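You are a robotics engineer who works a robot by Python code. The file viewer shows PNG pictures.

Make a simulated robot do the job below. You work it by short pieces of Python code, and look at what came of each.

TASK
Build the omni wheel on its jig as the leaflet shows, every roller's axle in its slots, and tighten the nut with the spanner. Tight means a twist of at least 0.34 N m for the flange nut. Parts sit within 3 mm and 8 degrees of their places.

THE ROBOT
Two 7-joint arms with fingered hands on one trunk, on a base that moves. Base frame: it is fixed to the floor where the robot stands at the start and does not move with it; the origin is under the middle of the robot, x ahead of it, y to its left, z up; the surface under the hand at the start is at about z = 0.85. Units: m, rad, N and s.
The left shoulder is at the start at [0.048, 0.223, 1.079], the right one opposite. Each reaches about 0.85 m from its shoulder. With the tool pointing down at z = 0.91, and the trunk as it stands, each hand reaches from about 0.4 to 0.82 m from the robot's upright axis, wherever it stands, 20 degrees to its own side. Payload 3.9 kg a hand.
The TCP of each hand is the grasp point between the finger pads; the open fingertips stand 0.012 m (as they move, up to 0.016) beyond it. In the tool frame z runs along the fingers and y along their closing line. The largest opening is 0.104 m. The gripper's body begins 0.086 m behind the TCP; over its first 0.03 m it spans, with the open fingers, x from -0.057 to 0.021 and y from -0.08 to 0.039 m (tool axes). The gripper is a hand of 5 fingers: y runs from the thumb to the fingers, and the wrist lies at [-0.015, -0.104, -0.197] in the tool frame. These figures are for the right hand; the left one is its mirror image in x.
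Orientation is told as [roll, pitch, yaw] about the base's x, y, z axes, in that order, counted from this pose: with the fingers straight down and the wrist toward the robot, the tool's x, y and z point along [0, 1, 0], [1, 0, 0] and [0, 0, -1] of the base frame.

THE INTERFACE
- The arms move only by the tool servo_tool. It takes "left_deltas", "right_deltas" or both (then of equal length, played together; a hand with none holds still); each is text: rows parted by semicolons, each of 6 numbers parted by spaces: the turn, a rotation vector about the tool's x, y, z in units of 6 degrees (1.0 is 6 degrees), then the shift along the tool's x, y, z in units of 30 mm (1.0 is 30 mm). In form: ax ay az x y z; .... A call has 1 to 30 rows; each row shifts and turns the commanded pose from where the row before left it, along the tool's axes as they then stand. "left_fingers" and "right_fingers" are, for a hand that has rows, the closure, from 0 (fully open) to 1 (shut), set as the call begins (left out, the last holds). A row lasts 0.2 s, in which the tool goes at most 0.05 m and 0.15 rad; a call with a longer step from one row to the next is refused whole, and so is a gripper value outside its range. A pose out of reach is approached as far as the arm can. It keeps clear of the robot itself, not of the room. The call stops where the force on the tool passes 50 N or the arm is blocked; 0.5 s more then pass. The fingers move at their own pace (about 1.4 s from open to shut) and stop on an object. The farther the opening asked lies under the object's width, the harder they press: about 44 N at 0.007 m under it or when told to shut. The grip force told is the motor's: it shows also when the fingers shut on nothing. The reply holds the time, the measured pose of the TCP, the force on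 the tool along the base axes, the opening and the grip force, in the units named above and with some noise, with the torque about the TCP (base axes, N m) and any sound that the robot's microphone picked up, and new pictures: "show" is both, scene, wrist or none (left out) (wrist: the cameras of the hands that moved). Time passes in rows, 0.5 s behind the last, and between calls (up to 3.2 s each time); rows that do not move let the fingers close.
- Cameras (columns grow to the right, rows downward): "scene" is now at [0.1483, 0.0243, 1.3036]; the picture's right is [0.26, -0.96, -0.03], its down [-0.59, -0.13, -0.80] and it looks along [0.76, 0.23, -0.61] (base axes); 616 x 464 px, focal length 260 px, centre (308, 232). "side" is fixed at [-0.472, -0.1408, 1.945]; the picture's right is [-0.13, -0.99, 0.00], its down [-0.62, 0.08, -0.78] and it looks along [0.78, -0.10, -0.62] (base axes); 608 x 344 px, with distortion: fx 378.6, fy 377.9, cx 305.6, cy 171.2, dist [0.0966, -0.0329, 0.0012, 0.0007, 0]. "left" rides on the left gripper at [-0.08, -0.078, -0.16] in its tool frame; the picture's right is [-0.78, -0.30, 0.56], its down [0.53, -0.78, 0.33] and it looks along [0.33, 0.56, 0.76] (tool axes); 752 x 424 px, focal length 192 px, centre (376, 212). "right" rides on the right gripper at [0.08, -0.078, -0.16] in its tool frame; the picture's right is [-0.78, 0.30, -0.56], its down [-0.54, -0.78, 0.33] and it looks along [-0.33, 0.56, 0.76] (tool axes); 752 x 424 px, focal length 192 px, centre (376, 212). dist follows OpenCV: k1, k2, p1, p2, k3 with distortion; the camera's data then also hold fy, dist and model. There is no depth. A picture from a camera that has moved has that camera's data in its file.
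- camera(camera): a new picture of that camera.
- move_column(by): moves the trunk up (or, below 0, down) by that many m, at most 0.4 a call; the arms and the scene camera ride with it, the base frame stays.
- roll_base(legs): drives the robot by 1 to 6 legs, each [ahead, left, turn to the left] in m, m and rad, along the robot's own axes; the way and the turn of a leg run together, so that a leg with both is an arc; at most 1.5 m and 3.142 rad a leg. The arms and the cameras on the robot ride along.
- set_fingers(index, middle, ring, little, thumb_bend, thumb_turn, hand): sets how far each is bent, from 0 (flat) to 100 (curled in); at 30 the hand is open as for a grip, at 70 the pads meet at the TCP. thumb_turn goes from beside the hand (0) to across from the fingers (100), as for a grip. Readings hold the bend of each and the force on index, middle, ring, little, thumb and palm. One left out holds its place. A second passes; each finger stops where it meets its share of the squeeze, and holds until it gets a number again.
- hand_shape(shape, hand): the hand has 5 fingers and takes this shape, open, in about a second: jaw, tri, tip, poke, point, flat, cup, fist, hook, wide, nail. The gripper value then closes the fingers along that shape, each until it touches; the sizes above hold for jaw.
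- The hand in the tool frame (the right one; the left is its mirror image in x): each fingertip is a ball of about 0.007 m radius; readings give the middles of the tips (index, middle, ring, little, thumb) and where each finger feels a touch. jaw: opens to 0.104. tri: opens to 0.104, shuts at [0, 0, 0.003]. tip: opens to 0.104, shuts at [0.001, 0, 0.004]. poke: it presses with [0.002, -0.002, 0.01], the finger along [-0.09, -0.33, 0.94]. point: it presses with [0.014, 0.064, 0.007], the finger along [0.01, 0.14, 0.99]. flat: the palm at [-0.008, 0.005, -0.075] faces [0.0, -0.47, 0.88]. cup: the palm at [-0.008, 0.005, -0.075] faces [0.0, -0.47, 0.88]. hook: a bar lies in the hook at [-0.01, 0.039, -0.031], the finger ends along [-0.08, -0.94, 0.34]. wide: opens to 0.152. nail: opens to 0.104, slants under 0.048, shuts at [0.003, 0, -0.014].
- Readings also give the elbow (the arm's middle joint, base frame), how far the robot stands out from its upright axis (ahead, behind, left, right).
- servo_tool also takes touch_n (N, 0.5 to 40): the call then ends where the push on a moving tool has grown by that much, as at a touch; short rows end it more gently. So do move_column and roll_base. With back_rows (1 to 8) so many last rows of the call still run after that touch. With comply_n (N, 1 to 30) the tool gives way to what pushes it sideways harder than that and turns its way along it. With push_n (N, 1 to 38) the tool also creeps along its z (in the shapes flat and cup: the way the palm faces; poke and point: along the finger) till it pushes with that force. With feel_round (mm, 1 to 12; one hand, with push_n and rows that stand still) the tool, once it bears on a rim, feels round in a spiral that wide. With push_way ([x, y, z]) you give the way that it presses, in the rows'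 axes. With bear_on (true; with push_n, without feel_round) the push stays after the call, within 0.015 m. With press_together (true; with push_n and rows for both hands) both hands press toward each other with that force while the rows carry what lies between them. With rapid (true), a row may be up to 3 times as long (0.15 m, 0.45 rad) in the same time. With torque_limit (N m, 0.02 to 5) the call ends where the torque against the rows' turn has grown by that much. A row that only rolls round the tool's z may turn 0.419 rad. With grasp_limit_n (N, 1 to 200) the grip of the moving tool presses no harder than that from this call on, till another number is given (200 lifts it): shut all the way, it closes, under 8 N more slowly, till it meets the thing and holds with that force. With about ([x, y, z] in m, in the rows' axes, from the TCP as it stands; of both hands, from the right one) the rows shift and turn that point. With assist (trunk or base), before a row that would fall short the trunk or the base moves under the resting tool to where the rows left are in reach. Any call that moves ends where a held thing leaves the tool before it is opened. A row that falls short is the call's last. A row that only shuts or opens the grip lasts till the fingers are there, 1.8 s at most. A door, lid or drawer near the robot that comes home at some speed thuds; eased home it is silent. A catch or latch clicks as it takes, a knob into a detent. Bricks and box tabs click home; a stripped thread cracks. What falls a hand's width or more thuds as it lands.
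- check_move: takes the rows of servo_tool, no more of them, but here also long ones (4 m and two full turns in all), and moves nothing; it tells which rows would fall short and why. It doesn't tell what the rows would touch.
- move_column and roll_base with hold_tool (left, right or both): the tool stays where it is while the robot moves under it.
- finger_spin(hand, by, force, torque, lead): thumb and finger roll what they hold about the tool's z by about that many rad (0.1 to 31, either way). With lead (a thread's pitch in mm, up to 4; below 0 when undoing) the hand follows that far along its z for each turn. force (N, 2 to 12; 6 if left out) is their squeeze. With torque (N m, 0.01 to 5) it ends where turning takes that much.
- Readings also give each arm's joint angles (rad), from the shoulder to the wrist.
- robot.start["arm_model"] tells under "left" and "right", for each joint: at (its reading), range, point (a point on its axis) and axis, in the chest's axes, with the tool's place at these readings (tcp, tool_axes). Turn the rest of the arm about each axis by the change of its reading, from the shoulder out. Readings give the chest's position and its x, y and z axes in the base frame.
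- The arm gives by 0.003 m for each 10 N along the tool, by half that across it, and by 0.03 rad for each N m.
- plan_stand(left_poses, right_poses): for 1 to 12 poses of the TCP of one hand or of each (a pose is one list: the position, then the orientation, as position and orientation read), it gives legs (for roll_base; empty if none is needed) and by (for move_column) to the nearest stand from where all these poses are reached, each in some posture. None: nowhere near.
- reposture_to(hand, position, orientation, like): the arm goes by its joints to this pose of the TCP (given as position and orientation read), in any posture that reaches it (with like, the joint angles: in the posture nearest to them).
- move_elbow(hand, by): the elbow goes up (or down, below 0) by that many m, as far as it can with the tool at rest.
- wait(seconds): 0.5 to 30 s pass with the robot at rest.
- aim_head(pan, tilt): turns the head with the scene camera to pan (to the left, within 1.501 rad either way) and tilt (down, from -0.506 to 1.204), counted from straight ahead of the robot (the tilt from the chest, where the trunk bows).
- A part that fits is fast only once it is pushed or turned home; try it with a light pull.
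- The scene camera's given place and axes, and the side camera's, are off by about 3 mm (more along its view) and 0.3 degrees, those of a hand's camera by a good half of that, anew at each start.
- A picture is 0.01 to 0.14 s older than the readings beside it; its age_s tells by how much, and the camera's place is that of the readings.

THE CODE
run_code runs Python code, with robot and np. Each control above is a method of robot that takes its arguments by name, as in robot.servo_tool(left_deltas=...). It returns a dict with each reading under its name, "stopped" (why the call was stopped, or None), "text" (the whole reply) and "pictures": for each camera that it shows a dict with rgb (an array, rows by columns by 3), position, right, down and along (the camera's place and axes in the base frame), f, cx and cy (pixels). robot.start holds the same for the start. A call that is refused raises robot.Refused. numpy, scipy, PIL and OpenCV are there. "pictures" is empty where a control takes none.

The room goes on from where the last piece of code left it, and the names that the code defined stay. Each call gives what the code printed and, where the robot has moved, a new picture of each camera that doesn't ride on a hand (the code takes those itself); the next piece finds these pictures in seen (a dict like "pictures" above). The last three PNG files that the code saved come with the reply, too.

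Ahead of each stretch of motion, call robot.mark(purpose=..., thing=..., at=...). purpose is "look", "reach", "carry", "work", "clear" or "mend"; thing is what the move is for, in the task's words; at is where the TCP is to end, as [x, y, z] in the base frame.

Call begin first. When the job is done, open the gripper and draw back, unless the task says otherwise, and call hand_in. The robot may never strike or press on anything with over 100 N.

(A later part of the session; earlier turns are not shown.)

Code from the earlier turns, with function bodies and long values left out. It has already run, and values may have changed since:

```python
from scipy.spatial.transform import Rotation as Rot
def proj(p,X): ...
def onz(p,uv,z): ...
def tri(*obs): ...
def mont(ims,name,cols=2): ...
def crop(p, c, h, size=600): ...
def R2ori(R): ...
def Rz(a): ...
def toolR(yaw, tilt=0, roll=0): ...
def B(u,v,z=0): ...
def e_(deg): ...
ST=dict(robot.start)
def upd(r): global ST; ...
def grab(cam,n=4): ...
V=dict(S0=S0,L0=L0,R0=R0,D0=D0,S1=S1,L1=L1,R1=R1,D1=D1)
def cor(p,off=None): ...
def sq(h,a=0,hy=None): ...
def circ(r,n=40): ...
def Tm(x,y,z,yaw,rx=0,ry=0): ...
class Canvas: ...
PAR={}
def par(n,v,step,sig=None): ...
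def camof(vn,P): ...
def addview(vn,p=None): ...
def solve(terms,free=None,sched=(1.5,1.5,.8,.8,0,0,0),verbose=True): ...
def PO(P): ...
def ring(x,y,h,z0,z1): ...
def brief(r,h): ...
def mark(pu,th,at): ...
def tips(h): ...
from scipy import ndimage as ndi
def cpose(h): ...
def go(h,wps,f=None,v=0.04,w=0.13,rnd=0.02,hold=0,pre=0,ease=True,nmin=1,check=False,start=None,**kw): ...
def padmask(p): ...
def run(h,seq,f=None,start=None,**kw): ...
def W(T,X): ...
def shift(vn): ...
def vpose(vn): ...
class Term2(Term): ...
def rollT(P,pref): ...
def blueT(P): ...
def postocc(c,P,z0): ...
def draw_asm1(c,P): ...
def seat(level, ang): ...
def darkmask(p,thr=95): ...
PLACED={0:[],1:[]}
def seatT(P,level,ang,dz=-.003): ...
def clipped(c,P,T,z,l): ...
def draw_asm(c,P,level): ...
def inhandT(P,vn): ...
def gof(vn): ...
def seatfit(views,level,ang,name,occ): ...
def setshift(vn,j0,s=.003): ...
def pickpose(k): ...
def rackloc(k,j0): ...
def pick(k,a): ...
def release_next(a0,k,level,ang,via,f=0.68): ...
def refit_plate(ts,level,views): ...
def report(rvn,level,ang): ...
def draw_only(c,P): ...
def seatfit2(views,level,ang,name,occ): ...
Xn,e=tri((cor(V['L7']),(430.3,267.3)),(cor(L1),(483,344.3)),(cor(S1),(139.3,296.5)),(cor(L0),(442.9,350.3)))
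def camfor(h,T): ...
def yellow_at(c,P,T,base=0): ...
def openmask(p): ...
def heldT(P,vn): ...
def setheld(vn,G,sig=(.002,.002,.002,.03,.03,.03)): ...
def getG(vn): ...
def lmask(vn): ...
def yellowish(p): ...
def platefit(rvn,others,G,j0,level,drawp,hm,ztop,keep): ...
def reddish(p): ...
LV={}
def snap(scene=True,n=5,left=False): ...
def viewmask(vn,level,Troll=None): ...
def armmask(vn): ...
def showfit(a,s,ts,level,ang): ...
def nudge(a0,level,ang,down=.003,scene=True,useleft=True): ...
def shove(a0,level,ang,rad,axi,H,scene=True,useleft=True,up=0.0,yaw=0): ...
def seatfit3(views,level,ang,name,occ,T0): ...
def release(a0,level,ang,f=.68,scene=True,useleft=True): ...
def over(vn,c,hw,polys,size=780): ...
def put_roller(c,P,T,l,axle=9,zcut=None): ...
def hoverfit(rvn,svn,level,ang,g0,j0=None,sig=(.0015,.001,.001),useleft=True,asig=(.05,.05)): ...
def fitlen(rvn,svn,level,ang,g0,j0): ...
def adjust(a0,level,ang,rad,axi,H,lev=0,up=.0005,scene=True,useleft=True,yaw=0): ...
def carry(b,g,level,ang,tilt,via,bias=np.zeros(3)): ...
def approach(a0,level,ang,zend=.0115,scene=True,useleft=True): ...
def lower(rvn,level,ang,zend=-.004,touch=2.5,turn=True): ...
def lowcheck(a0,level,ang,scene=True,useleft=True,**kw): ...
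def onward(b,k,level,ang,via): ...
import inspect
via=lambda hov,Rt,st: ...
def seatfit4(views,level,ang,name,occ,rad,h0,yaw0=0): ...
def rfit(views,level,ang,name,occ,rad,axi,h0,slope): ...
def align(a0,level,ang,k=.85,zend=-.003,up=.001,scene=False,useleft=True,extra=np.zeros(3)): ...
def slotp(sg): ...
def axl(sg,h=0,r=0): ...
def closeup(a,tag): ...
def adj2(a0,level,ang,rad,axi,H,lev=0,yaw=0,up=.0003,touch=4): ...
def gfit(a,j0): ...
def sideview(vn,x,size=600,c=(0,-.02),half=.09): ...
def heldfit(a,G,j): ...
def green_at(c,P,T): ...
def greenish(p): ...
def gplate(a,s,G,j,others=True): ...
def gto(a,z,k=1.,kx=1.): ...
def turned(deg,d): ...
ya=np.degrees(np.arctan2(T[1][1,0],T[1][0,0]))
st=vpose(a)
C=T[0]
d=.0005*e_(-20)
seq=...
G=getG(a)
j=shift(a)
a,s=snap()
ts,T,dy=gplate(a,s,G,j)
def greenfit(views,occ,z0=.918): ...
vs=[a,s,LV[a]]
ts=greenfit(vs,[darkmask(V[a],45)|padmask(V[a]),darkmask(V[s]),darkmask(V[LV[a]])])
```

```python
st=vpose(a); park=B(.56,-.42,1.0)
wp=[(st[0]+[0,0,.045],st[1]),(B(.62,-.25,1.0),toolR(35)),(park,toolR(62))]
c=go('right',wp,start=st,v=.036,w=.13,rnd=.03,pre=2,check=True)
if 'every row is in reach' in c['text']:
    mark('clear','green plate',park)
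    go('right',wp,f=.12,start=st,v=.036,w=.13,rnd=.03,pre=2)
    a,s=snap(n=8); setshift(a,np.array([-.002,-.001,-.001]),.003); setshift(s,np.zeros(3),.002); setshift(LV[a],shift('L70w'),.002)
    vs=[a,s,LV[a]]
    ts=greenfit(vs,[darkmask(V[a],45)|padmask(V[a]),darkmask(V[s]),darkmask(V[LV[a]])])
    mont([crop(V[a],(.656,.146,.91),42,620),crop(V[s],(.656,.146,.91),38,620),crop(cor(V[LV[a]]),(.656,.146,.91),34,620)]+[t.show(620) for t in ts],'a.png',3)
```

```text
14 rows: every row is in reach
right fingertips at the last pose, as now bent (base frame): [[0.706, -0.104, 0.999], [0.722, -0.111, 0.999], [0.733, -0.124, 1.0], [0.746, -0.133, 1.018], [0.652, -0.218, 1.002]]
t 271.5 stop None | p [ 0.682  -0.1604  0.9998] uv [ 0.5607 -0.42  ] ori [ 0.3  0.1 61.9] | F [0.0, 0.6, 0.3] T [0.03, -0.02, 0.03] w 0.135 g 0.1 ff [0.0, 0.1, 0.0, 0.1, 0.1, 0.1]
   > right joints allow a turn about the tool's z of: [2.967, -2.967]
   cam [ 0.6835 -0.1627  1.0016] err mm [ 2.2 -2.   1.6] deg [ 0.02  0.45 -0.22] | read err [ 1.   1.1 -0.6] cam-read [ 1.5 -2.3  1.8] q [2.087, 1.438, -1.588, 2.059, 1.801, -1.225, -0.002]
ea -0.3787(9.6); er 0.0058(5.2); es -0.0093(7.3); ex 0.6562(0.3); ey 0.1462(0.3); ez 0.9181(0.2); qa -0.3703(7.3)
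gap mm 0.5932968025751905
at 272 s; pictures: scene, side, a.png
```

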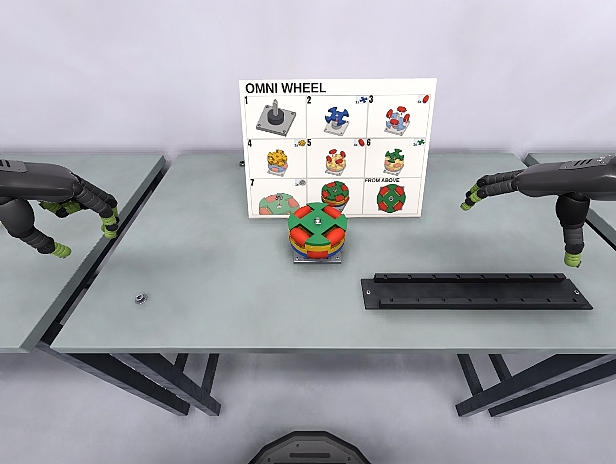

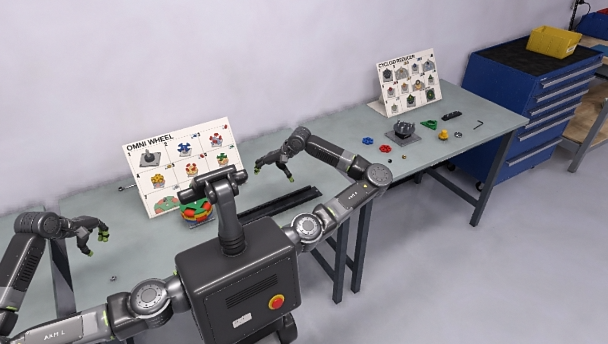

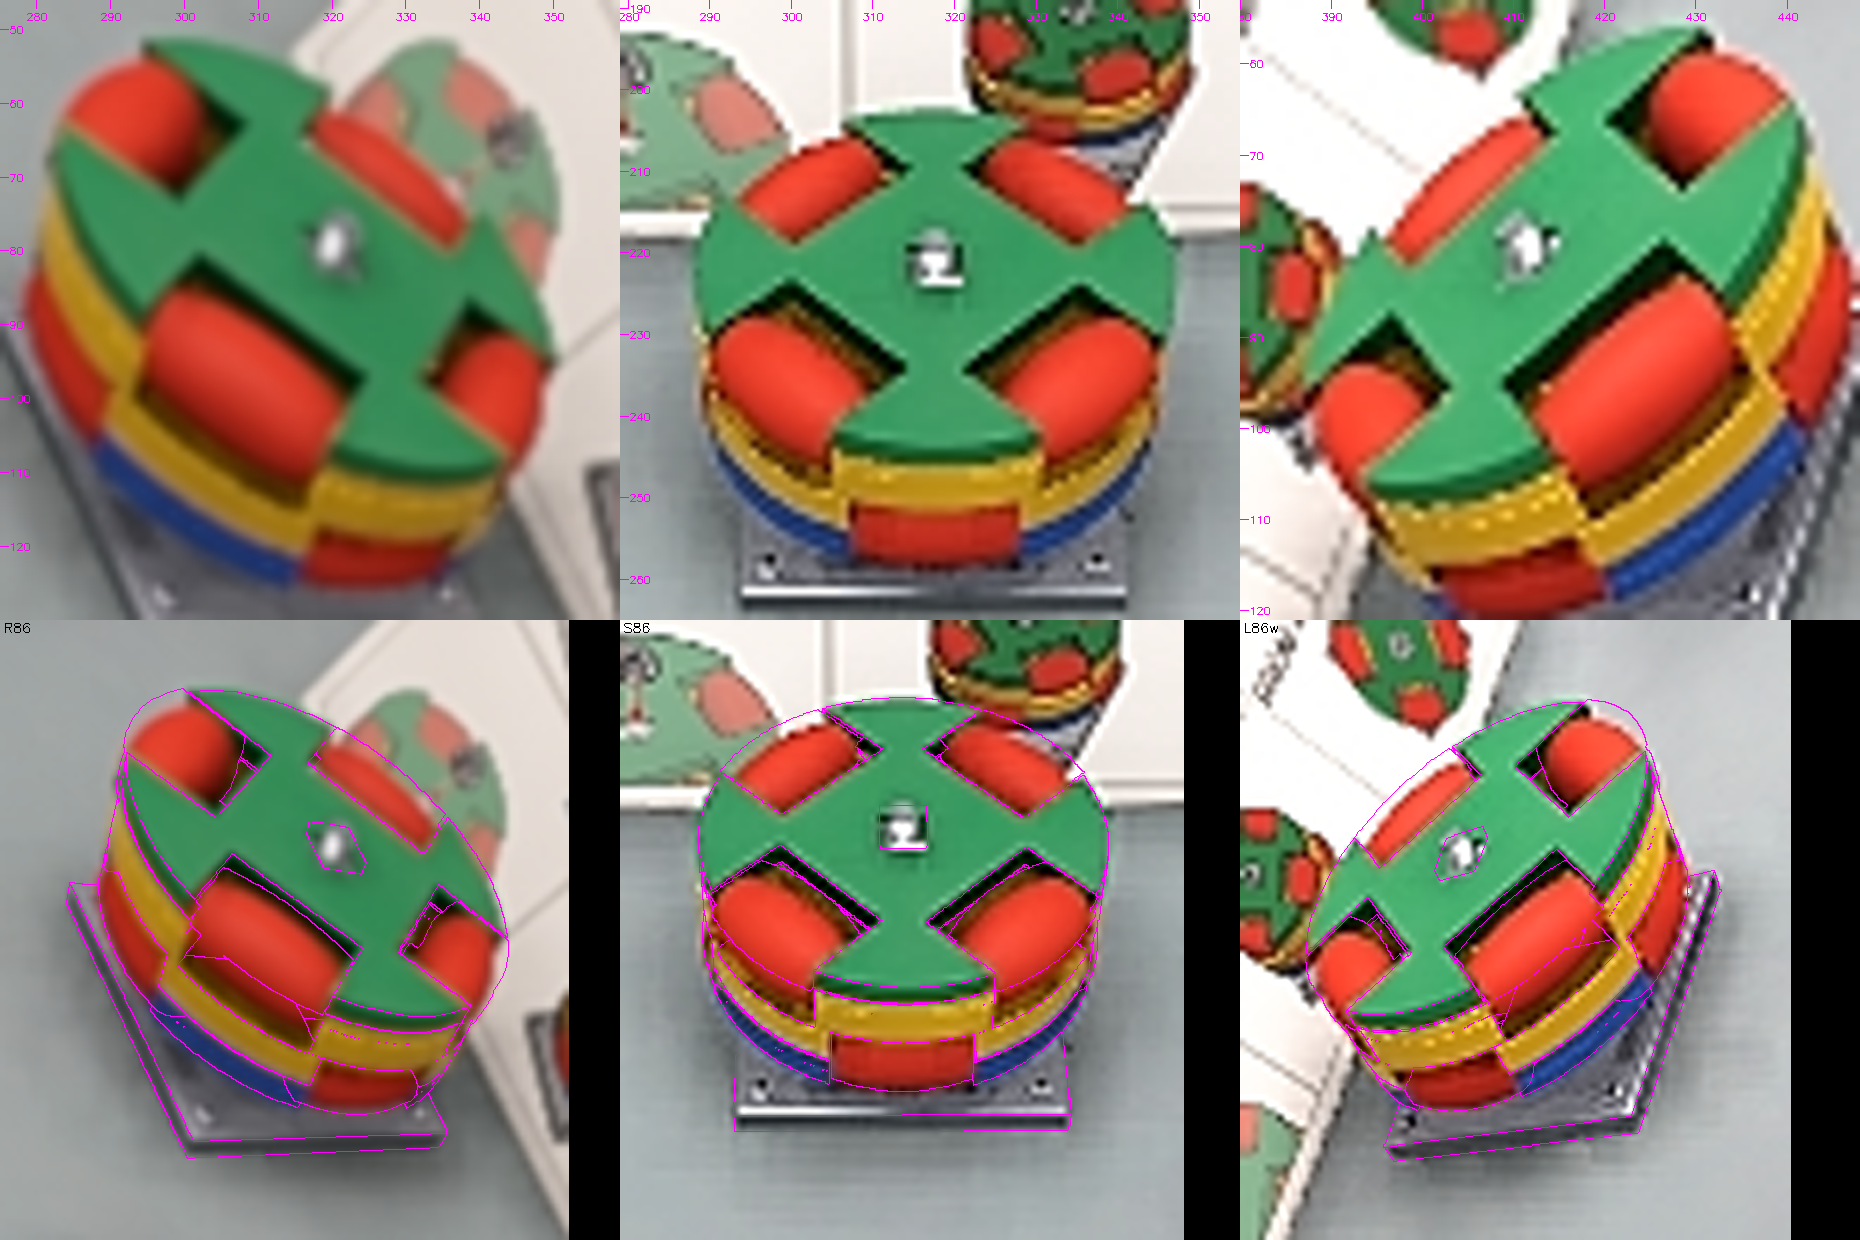

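```python
addview('Ln0',grab('left',12)); addview('Sn0',grab('scene',12))
print(Xn, proj(V['Ln0'],Xn), cpose('left')[0], np.degrees(R2ori(cpose('left')[1])))
mont([crop(cor(V['Ln0']),Xn,14,620),crop(V['Sn0'],Xn,12,620),crop(V['Sn0'],(279,196),26,620)],'a.png',3)
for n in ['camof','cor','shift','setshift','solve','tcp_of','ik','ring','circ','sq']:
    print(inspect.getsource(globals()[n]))
print([m for m in dir(Canvas) if not m.startswith('_')],[m for m in dir(Term2) if not m.startswith('_')])
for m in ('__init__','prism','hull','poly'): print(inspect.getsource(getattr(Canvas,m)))
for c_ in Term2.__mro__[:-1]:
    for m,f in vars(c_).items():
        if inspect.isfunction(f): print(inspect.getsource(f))
```

```text
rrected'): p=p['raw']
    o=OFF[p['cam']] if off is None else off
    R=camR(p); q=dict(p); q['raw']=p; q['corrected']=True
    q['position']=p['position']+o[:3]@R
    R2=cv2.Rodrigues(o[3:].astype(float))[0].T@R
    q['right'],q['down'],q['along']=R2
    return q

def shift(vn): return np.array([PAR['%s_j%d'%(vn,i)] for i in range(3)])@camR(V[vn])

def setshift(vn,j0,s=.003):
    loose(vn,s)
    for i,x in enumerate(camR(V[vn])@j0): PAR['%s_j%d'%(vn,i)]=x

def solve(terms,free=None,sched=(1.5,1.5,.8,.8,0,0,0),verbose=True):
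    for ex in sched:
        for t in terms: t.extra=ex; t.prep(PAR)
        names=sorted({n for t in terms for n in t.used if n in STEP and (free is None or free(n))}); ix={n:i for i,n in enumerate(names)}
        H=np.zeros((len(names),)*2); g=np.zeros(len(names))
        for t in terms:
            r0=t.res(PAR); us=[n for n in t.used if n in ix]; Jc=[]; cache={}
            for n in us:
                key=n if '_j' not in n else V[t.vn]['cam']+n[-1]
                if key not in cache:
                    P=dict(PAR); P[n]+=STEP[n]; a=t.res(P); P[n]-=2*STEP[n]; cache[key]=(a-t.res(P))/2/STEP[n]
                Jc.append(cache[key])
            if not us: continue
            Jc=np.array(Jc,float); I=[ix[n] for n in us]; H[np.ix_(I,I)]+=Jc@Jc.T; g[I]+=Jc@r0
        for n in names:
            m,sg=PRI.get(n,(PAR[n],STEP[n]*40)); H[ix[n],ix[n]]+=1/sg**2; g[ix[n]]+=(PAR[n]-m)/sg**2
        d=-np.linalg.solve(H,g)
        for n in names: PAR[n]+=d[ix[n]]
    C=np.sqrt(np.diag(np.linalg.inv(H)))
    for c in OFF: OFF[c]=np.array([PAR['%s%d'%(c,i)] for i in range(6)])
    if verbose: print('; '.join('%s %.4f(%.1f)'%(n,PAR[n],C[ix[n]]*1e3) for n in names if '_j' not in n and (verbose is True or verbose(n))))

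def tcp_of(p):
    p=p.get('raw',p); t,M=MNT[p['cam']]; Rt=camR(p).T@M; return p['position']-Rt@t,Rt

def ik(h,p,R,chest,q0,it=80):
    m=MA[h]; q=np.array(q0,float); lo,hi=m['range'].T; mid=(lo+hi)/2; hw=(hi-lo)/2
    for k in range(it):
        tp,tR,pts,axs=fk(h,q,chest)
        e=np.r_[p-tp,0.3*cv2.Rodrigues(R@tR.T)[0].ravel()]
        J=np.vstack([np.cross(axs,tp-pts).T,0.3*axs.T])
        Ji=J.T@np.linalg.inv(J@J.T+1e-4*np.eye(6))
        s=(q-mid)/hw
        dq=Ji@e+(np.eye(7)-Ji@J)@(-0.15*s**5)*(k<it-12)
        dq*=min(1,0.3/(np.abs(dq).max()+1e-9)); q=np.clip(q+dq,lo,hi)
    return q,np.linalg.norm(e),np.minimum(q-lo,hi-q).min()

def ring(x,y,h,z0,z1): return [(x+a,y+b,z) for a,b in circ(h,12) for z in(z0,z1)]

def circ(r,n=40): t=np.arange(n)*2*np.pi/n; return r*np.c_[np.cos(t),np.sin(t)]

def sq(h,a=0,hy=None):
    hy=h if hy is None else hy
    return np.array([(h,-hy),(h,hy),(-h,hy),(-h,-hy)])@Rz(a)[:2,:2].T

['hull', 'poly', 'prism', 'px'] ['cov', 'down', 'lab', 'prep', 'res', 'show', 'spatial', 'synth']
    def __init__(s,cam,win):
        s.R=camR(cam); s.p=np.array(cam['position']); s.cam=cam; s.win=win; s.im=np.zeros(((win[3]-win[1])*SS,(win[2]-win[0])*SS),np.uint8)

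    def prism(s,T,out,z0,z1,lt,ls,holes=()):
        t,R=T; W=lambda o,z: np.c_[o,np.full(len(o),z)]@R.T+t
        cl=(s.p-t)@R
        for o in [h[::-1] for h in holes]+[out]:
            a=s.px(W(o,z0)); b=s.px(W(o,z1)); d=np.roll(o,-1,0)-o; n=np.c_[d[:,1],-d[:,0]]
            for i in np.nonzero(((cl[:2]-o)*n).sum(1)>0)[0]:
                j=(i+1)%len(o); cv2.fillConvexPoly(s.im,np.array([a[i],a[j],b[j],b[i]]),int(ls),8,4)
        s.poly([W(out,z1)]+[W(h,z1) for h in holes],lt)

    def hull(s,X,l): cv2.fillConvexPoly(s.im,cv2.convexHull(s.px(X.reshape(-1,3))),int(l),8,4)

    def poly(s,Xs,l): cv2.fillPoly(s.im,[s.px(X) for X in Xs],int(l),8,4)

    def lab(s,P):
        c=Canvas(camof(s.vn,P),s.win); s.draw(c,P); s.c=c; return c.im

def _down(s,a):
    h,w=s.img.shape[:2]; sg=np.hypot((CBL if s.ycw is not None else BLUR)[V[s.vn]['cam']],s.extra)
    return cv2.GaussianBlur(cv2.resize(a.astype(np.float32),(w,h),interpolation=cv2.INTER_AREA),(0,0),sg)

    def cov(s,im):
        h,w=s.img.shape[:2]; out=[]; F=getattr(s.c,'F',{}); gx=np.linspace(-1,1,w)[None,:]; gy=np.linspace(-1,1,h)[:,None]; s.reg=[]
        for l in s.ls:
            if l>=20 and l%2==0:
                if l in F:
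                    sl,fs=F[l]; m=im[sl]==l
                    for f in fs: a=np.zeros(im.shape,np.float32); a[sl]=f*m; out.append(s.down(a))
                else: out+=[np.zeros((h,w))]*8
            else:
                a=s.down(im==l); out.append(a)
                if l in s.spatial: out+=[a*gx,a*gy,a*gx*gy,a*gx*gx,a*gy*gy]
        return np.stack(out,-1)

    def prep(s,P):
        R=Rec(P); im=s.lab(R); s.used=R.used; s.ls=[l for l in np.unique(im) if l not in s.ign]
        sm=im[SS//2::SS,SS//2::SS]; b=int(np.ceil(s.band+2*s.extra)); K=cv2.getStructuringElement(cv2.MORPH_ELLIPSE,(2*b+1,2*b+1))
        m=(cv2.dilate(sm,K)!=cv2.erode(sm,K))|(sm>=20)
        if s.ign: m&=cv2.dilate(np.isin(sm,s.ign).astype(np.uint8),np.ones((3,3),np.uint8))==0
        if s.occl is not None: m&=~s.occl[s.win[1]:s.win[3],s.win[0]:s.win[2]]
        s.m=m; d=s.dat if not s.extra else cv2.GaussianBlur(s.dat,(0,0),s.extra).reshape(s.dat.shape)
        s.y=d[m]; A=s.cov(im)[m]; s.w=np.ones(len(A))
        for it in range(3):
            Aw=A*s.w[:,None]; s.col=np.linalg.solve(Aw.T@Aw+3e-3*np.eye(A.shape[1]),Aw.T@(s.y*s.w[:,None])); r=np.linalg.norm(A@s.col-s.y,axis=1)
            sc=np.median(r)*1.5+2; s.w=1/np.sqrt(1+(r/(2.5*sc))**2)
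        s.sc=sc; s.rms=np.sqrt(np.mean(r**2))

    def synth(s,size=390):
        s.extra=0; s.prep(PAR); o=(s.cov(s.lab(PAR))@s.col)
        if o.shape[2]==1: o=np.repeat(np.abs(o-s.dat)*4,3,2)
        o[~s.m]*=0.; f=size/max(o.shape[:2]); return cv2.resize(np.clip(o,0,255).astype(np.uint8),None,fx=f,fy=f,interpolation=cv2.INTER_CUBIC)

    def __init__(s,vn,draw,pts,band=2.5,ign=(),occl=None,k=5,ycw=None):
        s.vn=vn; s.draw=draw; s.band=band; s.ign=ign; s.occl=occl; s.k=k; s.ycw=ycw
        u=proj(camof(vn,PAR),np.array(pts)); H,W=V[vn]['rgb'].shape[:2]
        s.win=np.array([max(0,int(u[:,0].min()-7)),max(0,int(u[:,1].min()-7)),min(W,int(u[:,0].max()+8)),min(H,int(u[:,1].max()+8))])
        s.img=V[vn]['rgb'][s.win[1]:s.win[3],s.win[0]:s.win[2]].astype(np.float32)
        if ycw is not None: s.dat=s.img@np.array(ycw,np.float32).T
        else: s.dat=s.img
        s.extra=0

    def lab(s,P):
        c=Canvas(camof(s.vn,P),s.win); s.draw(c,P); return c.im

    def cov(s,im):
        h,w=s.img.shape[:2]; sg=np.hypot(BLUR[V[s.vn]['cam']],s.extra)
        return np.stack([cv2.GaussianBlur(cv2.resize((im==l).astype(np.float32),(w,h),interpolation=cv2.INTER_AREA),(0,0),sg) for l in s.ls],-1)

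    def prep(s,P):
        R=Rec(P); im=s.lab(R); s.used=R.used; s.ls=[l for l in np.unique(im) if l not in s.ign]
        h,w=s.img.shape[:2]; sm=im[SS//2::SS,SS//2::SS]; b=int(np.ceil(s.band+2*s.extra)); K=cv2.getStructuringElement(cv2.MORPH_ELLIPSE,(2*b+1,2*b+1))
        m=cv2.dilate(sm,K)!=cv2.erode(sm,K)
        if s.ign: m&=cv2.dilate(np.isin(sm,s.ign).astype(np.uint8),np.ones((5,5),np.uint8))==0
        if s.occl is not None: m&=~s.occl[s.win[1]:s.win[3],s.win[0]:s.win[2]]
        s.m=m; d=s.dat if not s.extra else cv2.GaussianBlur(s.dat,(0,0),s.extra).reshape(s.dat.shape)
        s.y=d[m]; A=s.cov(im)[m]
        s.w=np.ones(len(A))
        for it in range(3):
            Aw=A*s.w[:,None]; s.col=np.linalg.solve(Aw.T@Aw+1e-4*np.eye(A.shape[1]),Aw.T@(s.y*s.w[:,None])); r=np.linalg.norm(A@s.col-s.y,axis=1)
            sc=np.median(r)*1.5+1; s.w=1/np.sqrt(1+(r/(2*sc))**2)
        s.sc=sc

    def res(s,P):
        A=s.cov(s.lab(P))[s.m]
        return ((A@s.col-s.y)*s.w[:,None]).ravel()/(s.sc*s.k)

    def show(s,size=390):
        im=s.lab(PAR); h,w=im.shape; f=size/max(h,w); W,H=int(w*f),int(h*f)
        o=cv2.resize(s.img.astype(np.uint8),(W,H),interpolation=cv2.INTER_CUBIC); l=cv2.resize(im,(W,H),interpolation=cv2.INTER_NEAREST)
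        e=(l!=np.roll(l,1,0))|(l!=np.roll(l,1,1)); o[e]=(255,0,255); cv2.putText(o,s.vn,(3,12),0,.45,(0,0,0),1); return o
at 272 s; pictures: a.png
```

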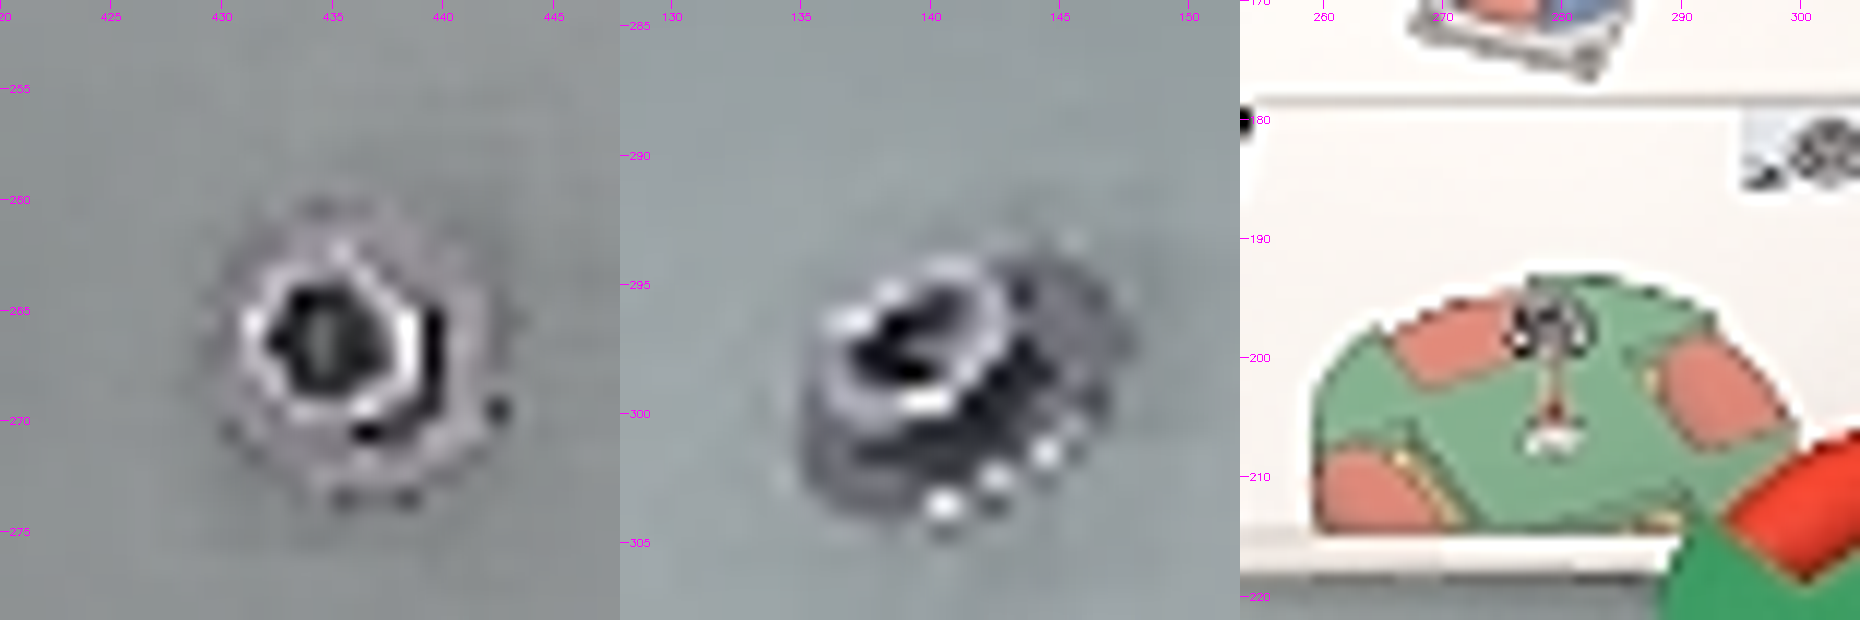

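```python
print(tri((cor(V['Ln0']),(434.8,266.2)),(V['Sn0'],(139.3,297.2))), tri((cor(V['Ln0']),(436.1,266.7)),(V['Sn0'],(141.3,298.8))))
st=cpose('left'); Rn=toolR(-25); hov=np.r_[Xn[:2],.888]-Rn@np.array([-.002,0,0])
c=go('left',[(hov-[0,0,.04],Rn)],start=st,check=True)
if 'every row is in reach' in c['text']:
    mark('reach','flange nut',hov-[0,0,.035])
    r=upd(robot.hand_shape(shape='nail',hand='left')); brief(r,'left'); print(tips('left'))
    go('left',[(hov,Rn)],f=.70,start=st,v=.025,hold=1)
    print(tips('left'),ST['left_bend'])
    addview('Ln1',grab('left',12)); addview('Sn1',grab('scene',12))
    mont([crop(cor(V['Ln1']),Xn,18,620),crop(cor(V['Ln1']),(376,250),60,620),crop(V['Sn1'],Xn+[0,0,.03],36,620)],'a.png',3)
```

```text
(array([0.3963, 0.3966, 0.8558]), [[-0.0, -0.0], [-0.0, 0.0]]) (array([0.3968, 0.3968, 0.8485]), [[-0.2, -0.1], [-0.1, 0.1]])
6 rows: every row is in reach
left fingertips at the last pose, as now bent (base frame): [[0.425, 0.379, 0.844], [0.432, 0.395, 0.844], [0.407, 0.424, 0.902], [0.411, 0.435, 0.91], [0.377, 0.411, 0.844]]
t 272.4 stop None | p [0.3989 0.4007 1.0178] uv [0.526  0.2075] ori [  0.5   0.  -20.1] | F [-0.7, 0.4, 0.3] T [0.01, -0.01, -0.01] w 0.0969 g 0.1 ff [0.1, 0.1, 0.0, 0.1, 0.0, 0.1]
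[[ 0.0001  0.0556  0.0024]
 [ 0.0088 -0.0044 -0.0446]
 [ 0.0252 -0.0076 -0.0551]
 [ 0.0354 -0.0078 -0.0617]
 [ 0.0004 -0.0588  0.0017]]
t 274.8 stop None | p [0.4018 0.4016 0.8869] uv [0.529  0.2072] ori [  0.   -0.1 -25. ] | F [0.4, -0.2, 0.9] T [-0.01, 0.0, 0.03] w 0.0311 g 0.0 ff [0.0, 0.0, 0.1, 0.0, 0.0, 0.0]
   > left joints allow a turn about the tool's z of: [2.967, -2.793]
   cam [0.4003 0.4016 0.8879] err mm [ 1.   3.2 -0.1] deg [-0.09  0.02  0.01] | read err [-0.3  1.6 -0.9] cam-read [-1.5  0.   1. ] q [1.667, 1.562, -1.524, 2.115, 1.799, -0.97, -0.374]
[[-0.0026  0.0229 -0.014 ]
 [ 0.0091 -0.0031 -0.047 ]
 [ 0.0252 -0.0076 -0.0551]
 [ 0.0362 -0.0079 -0.0604]
 [-0.0014 -0.0239 -0.016 ]] [70.0, 93.0, 95.0, 96.0, 50.0, 100.0]
at 275 s; pictures: scene, side, a.png
```

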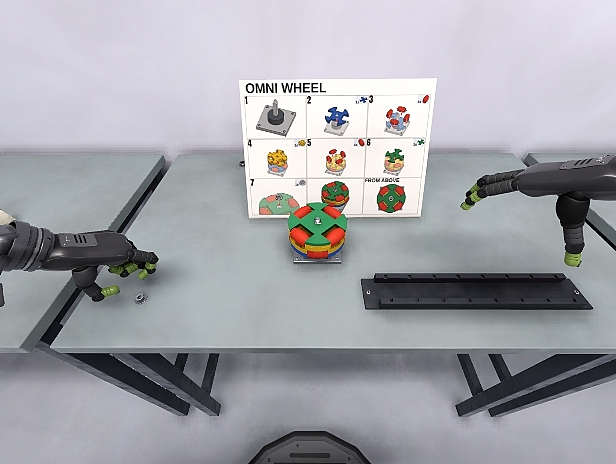

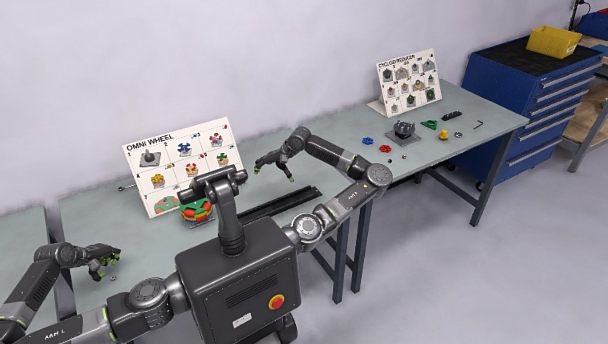

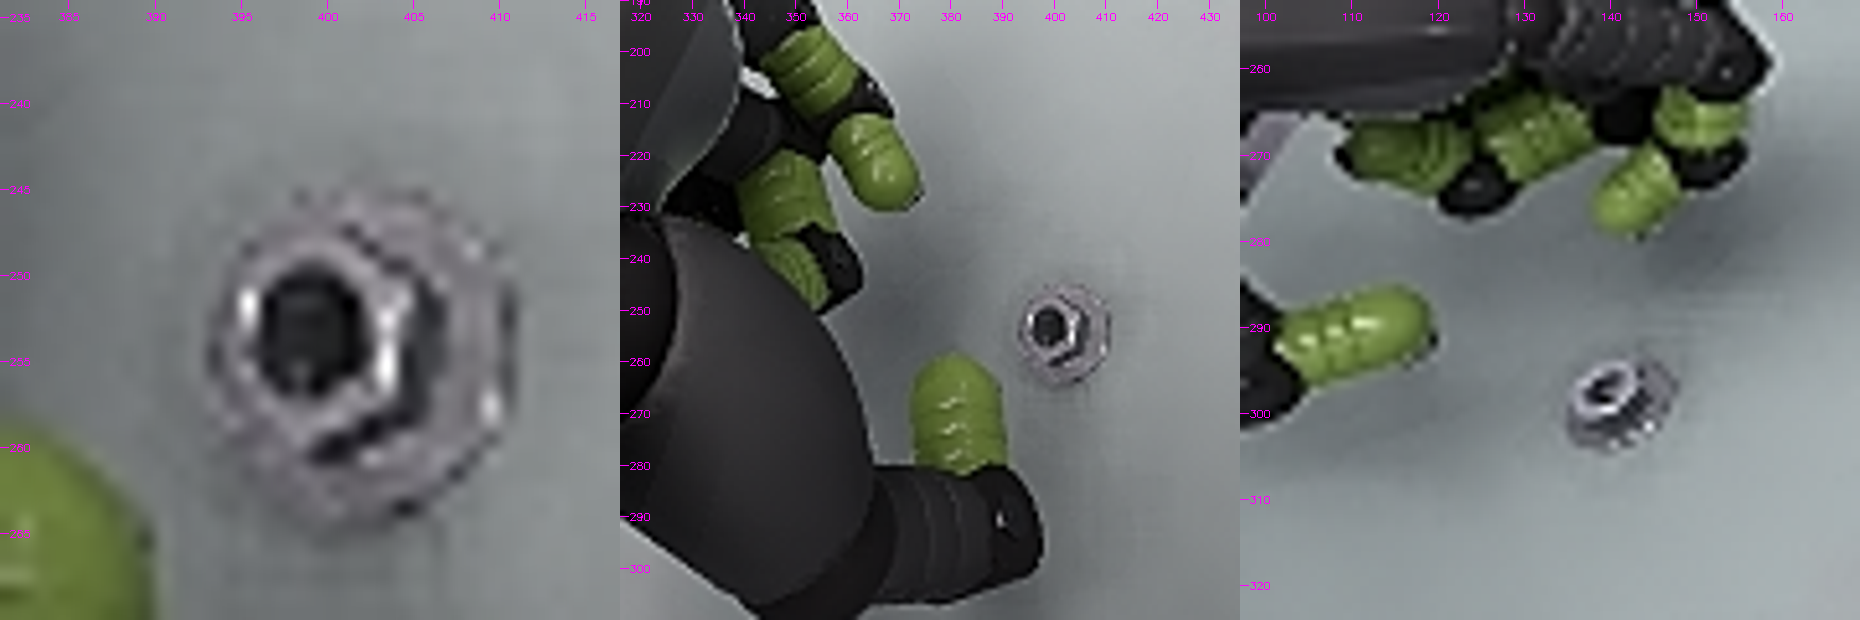

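```python
def hexa(af,a=0): t=a+np.pi/6+np.arange(6)*np.pi/3; return af/np.sqrt(3)*np.c_[np.cos(t),np.sin(t)]
def nutpolys(T,fr=.0112,ft=.0018,h=.0083,af=.013):
    f=lambda o,z: W(T,np.c_[o,np.full(len(o),z)])
    return [(f(circ(fr),ft),(0,255,255)),(f(circ(fr),0),(0,200,255)),(f(hexa(af),h),(0,255,0)),(f(hexa(af),ft),(255,255,0)),(f(circ(.004),h),(255,0,0))]
for v in ('Ln0','Ln1','Sn1'): setshift(v,np.zeros(3))
X,res=tri((camof('Ln0',PAR),(434.8,266.2)),(camof('Ln1',PAR),(399.0,253.4)),(camof('Sn1',PAR),(139.6,297.3))); print(X,res)
Xt=onz(camof('Ln1',PAR),(399.0,253.4),.8563); Xf=onz(camof('Ln1',PAR),(401.9,254.6),.8492); print(Xt,Xf)
Tn=Tm(*((Xt+Xf)/2)[:2],.848,np.radians(-25))
mont([over('Ln1',Tn[0],14,nutpolys(Tn),620),over('Ln0',Tn[0],10,nutpolys(Tn),620),over('Sn1',Tn[0],10,nutpolys(Tn),620)],'a.png',3)
T=vpose('Ln1'); print(T[0],T[1].T@(Tn[0]-T[0]))
```

```text
[0.397  0.3972 0.856 ] [[-0.6, -0.1], [0.5, -0.3], [-0.2, 0.2]]
[0.39710766 0.39772741 0.8563    ] [0.39705434 0.39783115 0.8492    ]
[0.40033237 0.40163529 0.88786153] [-0.00480505 -0.00133445  0.0398687 ]
at 275 s; pictures: a.png
```

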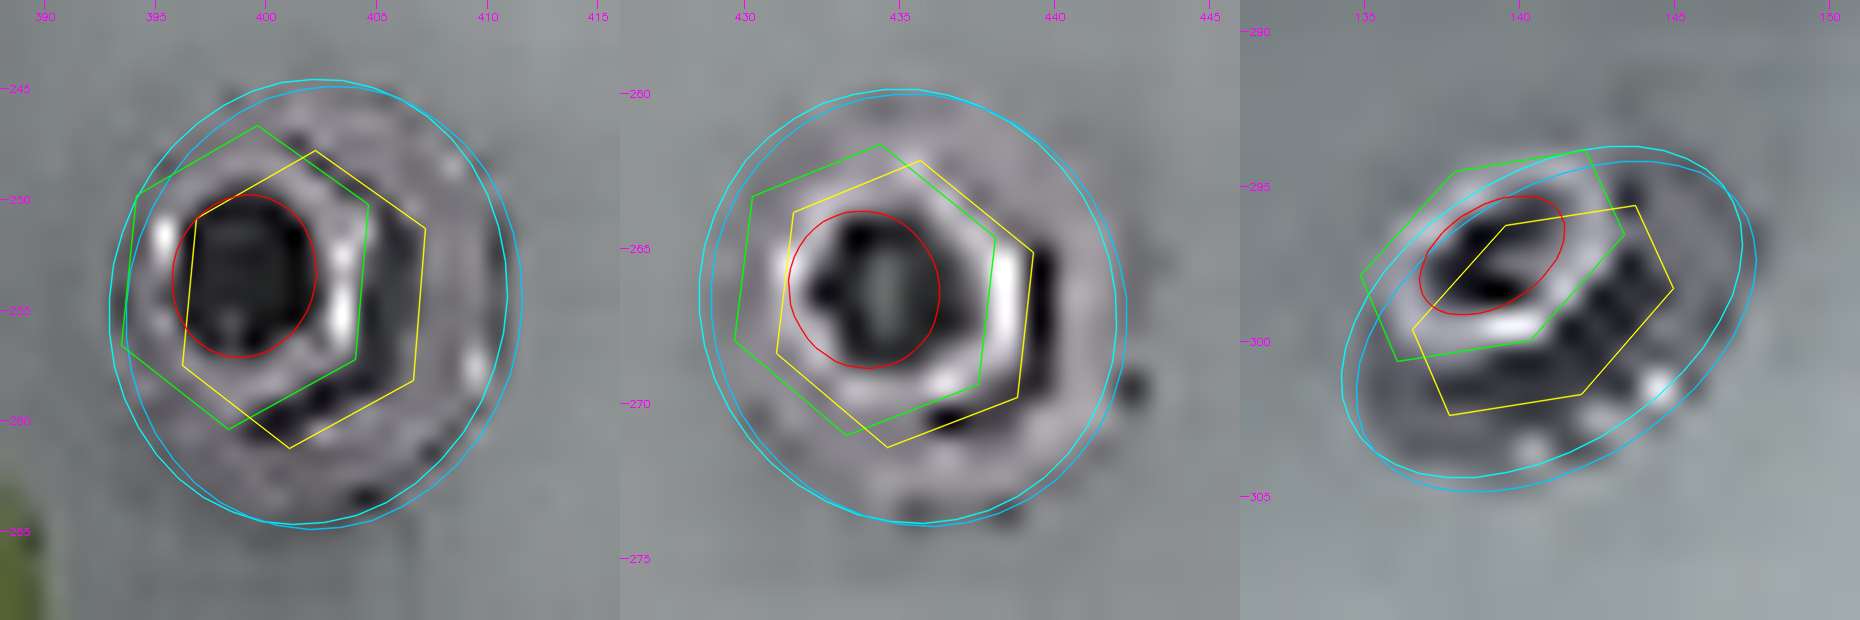

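```python
st=vpose('Ln1'); pg=Tn[0]-Rn@np.array([-.0025,-.0005,0]); pg[2]=.8455
go('left',[(pg+[0,0,.015],Rn),(pg,Rn)],f=.685,start=st,v=.008,rnd=0,touch_n=3)
print(tips('left'))
addview('Ln2',grab('left',12)); addview('Sn2',grab('scene',12))
mont([over('Ln2',Tn[0],30,nutpolys(Tn),700),over('Sn2',Tn[0],22,nutpolys(Tn),700)],'a.png',2)
T=vpose('Ln2'); print(T[0],T[1].T@(Tn[0]-T[0]))
```

```text
t 277.6 stop None | p [0.4017 0.3959 0.8451] uv [0.5266 0.202 ] ori [  0.   -0.1 -25. ] | F [0.0, 0.8, 0.8] T [0.0, 0.02, -0.01] w 0.0315 g 0.1 ff [0.1, 0.0, 0.0, 0.1, 0.0, 0.0]
   > left joints allow a turn about the tool's z of: [3.142, -2.618]
   cam [0.4006 0.3956 0.8461] err mm [ 2.  -4.2  0.6] deg [-0.1   0.17  0.01] | read err [ 1.6 -3.9  0.6] cam-read [-1.1 -0.3  1. ] q [1.58, 1.553, -1.58, 2.124, 1.73, -0.848, -0.384]
[[-0.0026  0.0229 -0.014 ]
 [ 0.0091 -0.0031 -0.047 ]
 [ 0.0252 -0.0076 -0.0551]
 [ 0.0362 -0.0079 -0.0604]
 [-0.0014 -0.0239 -0.016 ]]
[0.40061932 0.39562139 0.84609126] [ 0.000456   -0.00412237 -0.00190202]
at 278 s; pictures: scene, side, a.png
```

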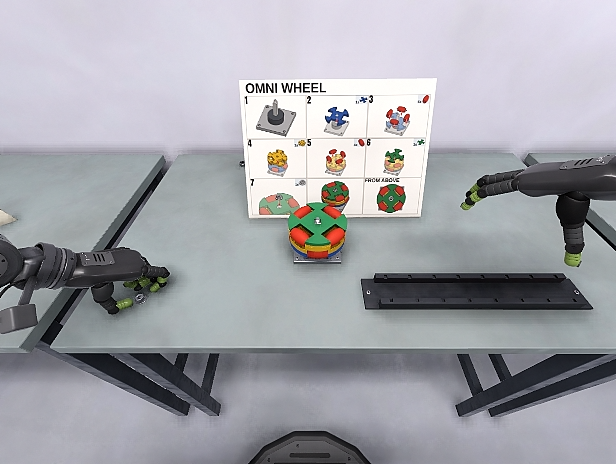

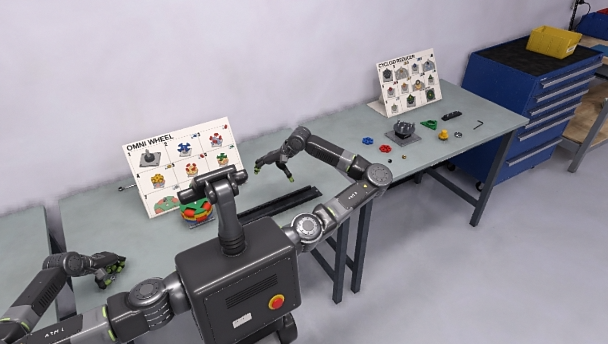

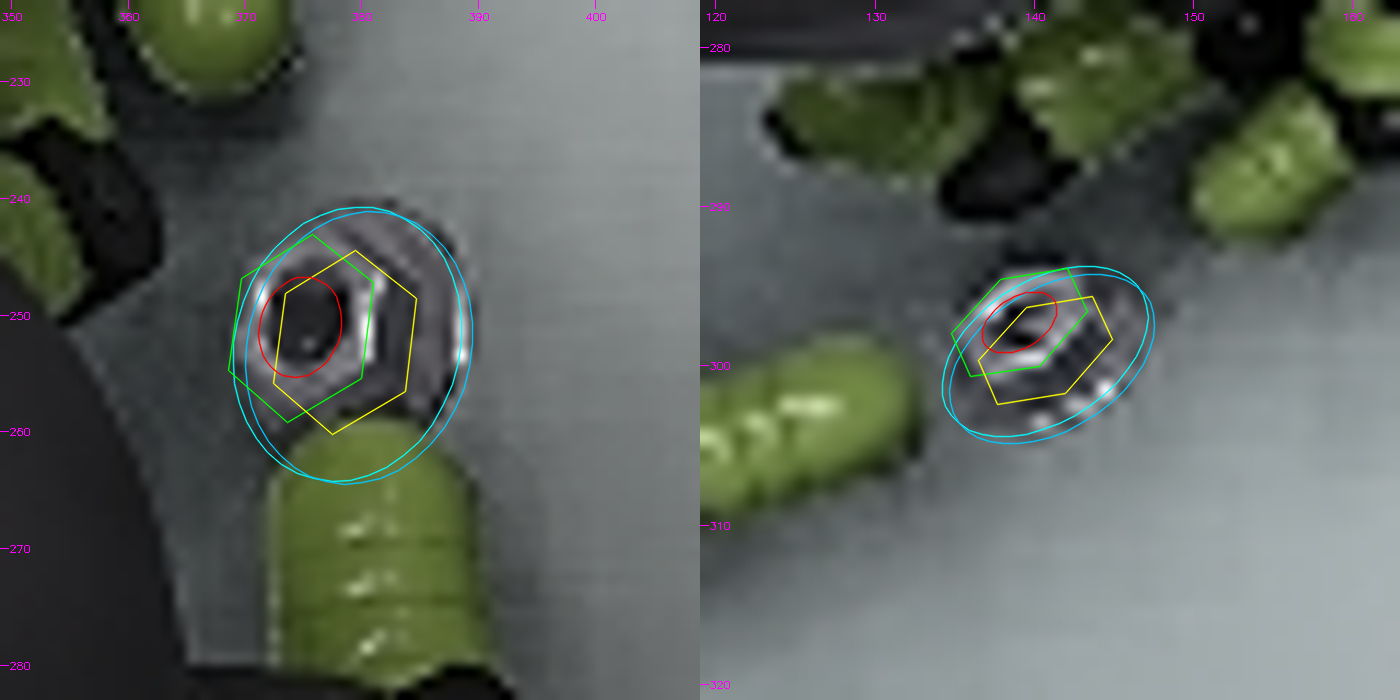

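```python
st=vpose('Ln2'); d=st[1]@np.array([.0029,-.003,0])
run('left',[(st[0]+d*.6,st[1]),(st[0]+d-[0,0,.001],st[1])]+[(st[0]+d-[0,0,z],st[1]) for z in(.0025,.004,.0052,.0064,.0076,.0088,.01)],start=st,touch_n=3)
print(tips('left'),ST.get('left_touch'))
addview('Ln3',grab('left',12)); addview('Sn3',grab('scene',12))
mont([over('Ln3',Tn[0],30,nutpolys(Tn),700),over('Sn3',Tn[0],22,nutpolys(Tn),700)],'a.png',2)
T=vpose('Ln3'); print(T[0],T[1].T@(Tn[0]-T[0]))
```

```text
t 279.4 stop stopped in row 6 (left hand): the force on the tool changed by as much as was asked; the commanded pose now lies on the row's line, as far along as the tool got | p [0.4007 0.3997 0.8433] uv [0.5272 0.2059] ori [  0.   -0.1 -25. ] | F [-0.5, -0.7, 0.6] T [-0.03, -0.02, 0.0] w 0.0333 g 0.0 ff [0.6, 0.1, 0.0, 0.0, 0.0, 0.0]
   > left_touch: [[-0.0045, 0.0197, -0.0073], -, -, -, -]
   > left joints allow a turn about the tool's z of: [3.142, -2.618]
   > stopped in row 6 (left hand): the force on the tool changed by as much as was asked; the commanded pose now lies on the row's line, as far along as the tool got
   cam [0.3974 0.3987 0.8432] err mm [-1.8 -0.8  7.1] deg [-0.1  -0.06  0.03] | cam-read [-3.3 -1.  -0.1] chest [0.18, -0.0481, 1.0852]
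[[-0.0013  0.0244 -0.0135]
 [ 0.0091 -0.0031 -0.047 ]
 [ 0.0252 -0.0076 -0.0551]
 [ 0.0362 -0.0079 -0.0604]
 [-0.0014 -0.0239 -0.016 ]] [[-0.0045, 0.0197, -0.0073], None, None, None, None]
[0.39737442 0.39870445 0.8432389 ] [-0.00098072  0.00012327 -0.00475742]
at 279 s; pictures: scene, side, a.png
```

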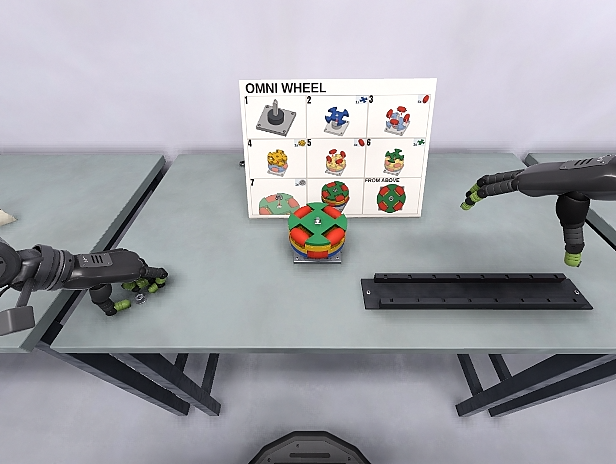

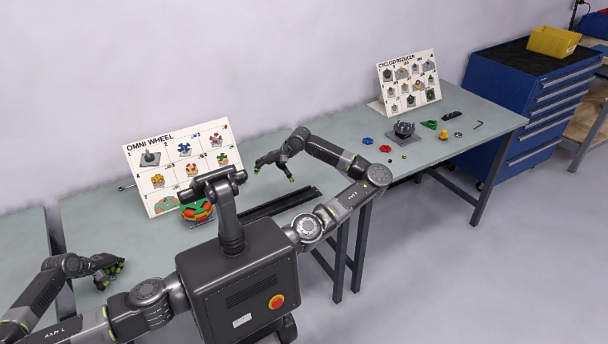

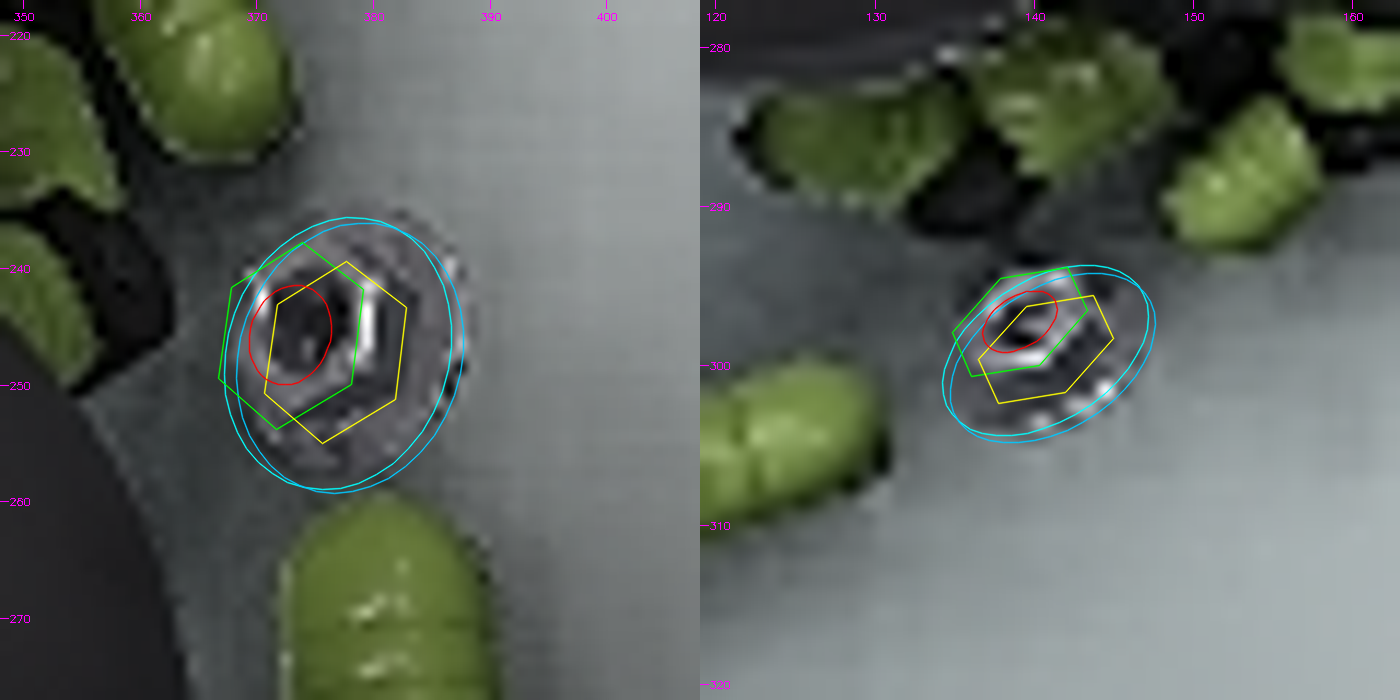

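```python
p=camof('Ln3',PAR); T=vpose('Ln3'); zt=W(T,np.array([0,0,-.007]))[2]
for px,h in (((374.1,245.1),.0083),((378.0,246.8),.001)): print(T[1].T@(onz(p,px,zt+h)-T[0]))
r=upd(robot.servo_tool(left_deltas='-0.22 0 0 -0.025 0 0.02; 0 0 0 0 0 0; 0 0 0 0 0 0',push_n=3)); brief(r,'left')
r=upd(robot.servo_tool(left_deltas='; '.join(['0 0 0 0 0 0']*5),left_fingers=1.0,grasp_limit_n=5,push_n=3)); brief(r,'left'); print(tips('left'))
addview('Ln4',grab('left',12)); addview('Sn4',grab('scene',12))
mont([over('Ln4',Tn[0],24,[],700),over('Sn4',Tn[0],18,nutpolys(Tn)[:1],700)],'a.png',2)
```

```text
[-0.00363528 -0.00121956 -0.01528592]
[-0.00314486 -0.00107149 -0.00798777]
t 280.1 stop None | p [0.4004 0.3996 0.8433] uv [0.5269 0.2059] ori [  0.2  -1.5 -24.9] | F [0.0, -0.1, 3.6] T [-0.01, -0.02, 0.01] w 0.0328 g 0.0 ff [2.1, 0.0, 0.0, 0.0, 1.8, 0.0]
   > left_mean force: [0.26, 0.38, 3.01]
   > left_touch: [[-0.0051, 0.0206, -0.0055], -, -, -, [-0.0001, -0.0252, -0.0064]]
   > right_mean force: [0.29, 0.25, 0.01]
   > left joints allow a turn about the tool's z of: [3.142, -2.618]
t 281.7 stop None | p [0.398  0.3994 0.8443] uv [0.5246 0.2067] ori [  0.1  -1.5 -25. ] | F [-1.5, 0.5, 4.2] T [0.03, 0.06, 0.03] w 0.0156 g 4.8 ff [6.6, 0.1, 0.0, 0.0, 7.5, 0.0]
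   > left_mean force: [-0.24, 0.43, 3.09]
   > left_touch: [[-0.0026, 0.0105, -0.0067], -, -, -, [-0.0024, -0.0131, -0.0082]]
   > right_mean force: [0.06, -0.02, -0.05]
   > left joints allow a turn about the tool's z of: [3.142, -2.618]
[[-0.0033  0.0152 -0.013 ]
 [ 0.009  -0.0037 -0.051 ]
 [ 0.0251 -0.0072 -0.0588]
 [ 0.0357 -0.0077 -0.0641]
 [-0.0029 -0.017  -0.0155]]
at 282 s; pictures: scene, side, a.png
```

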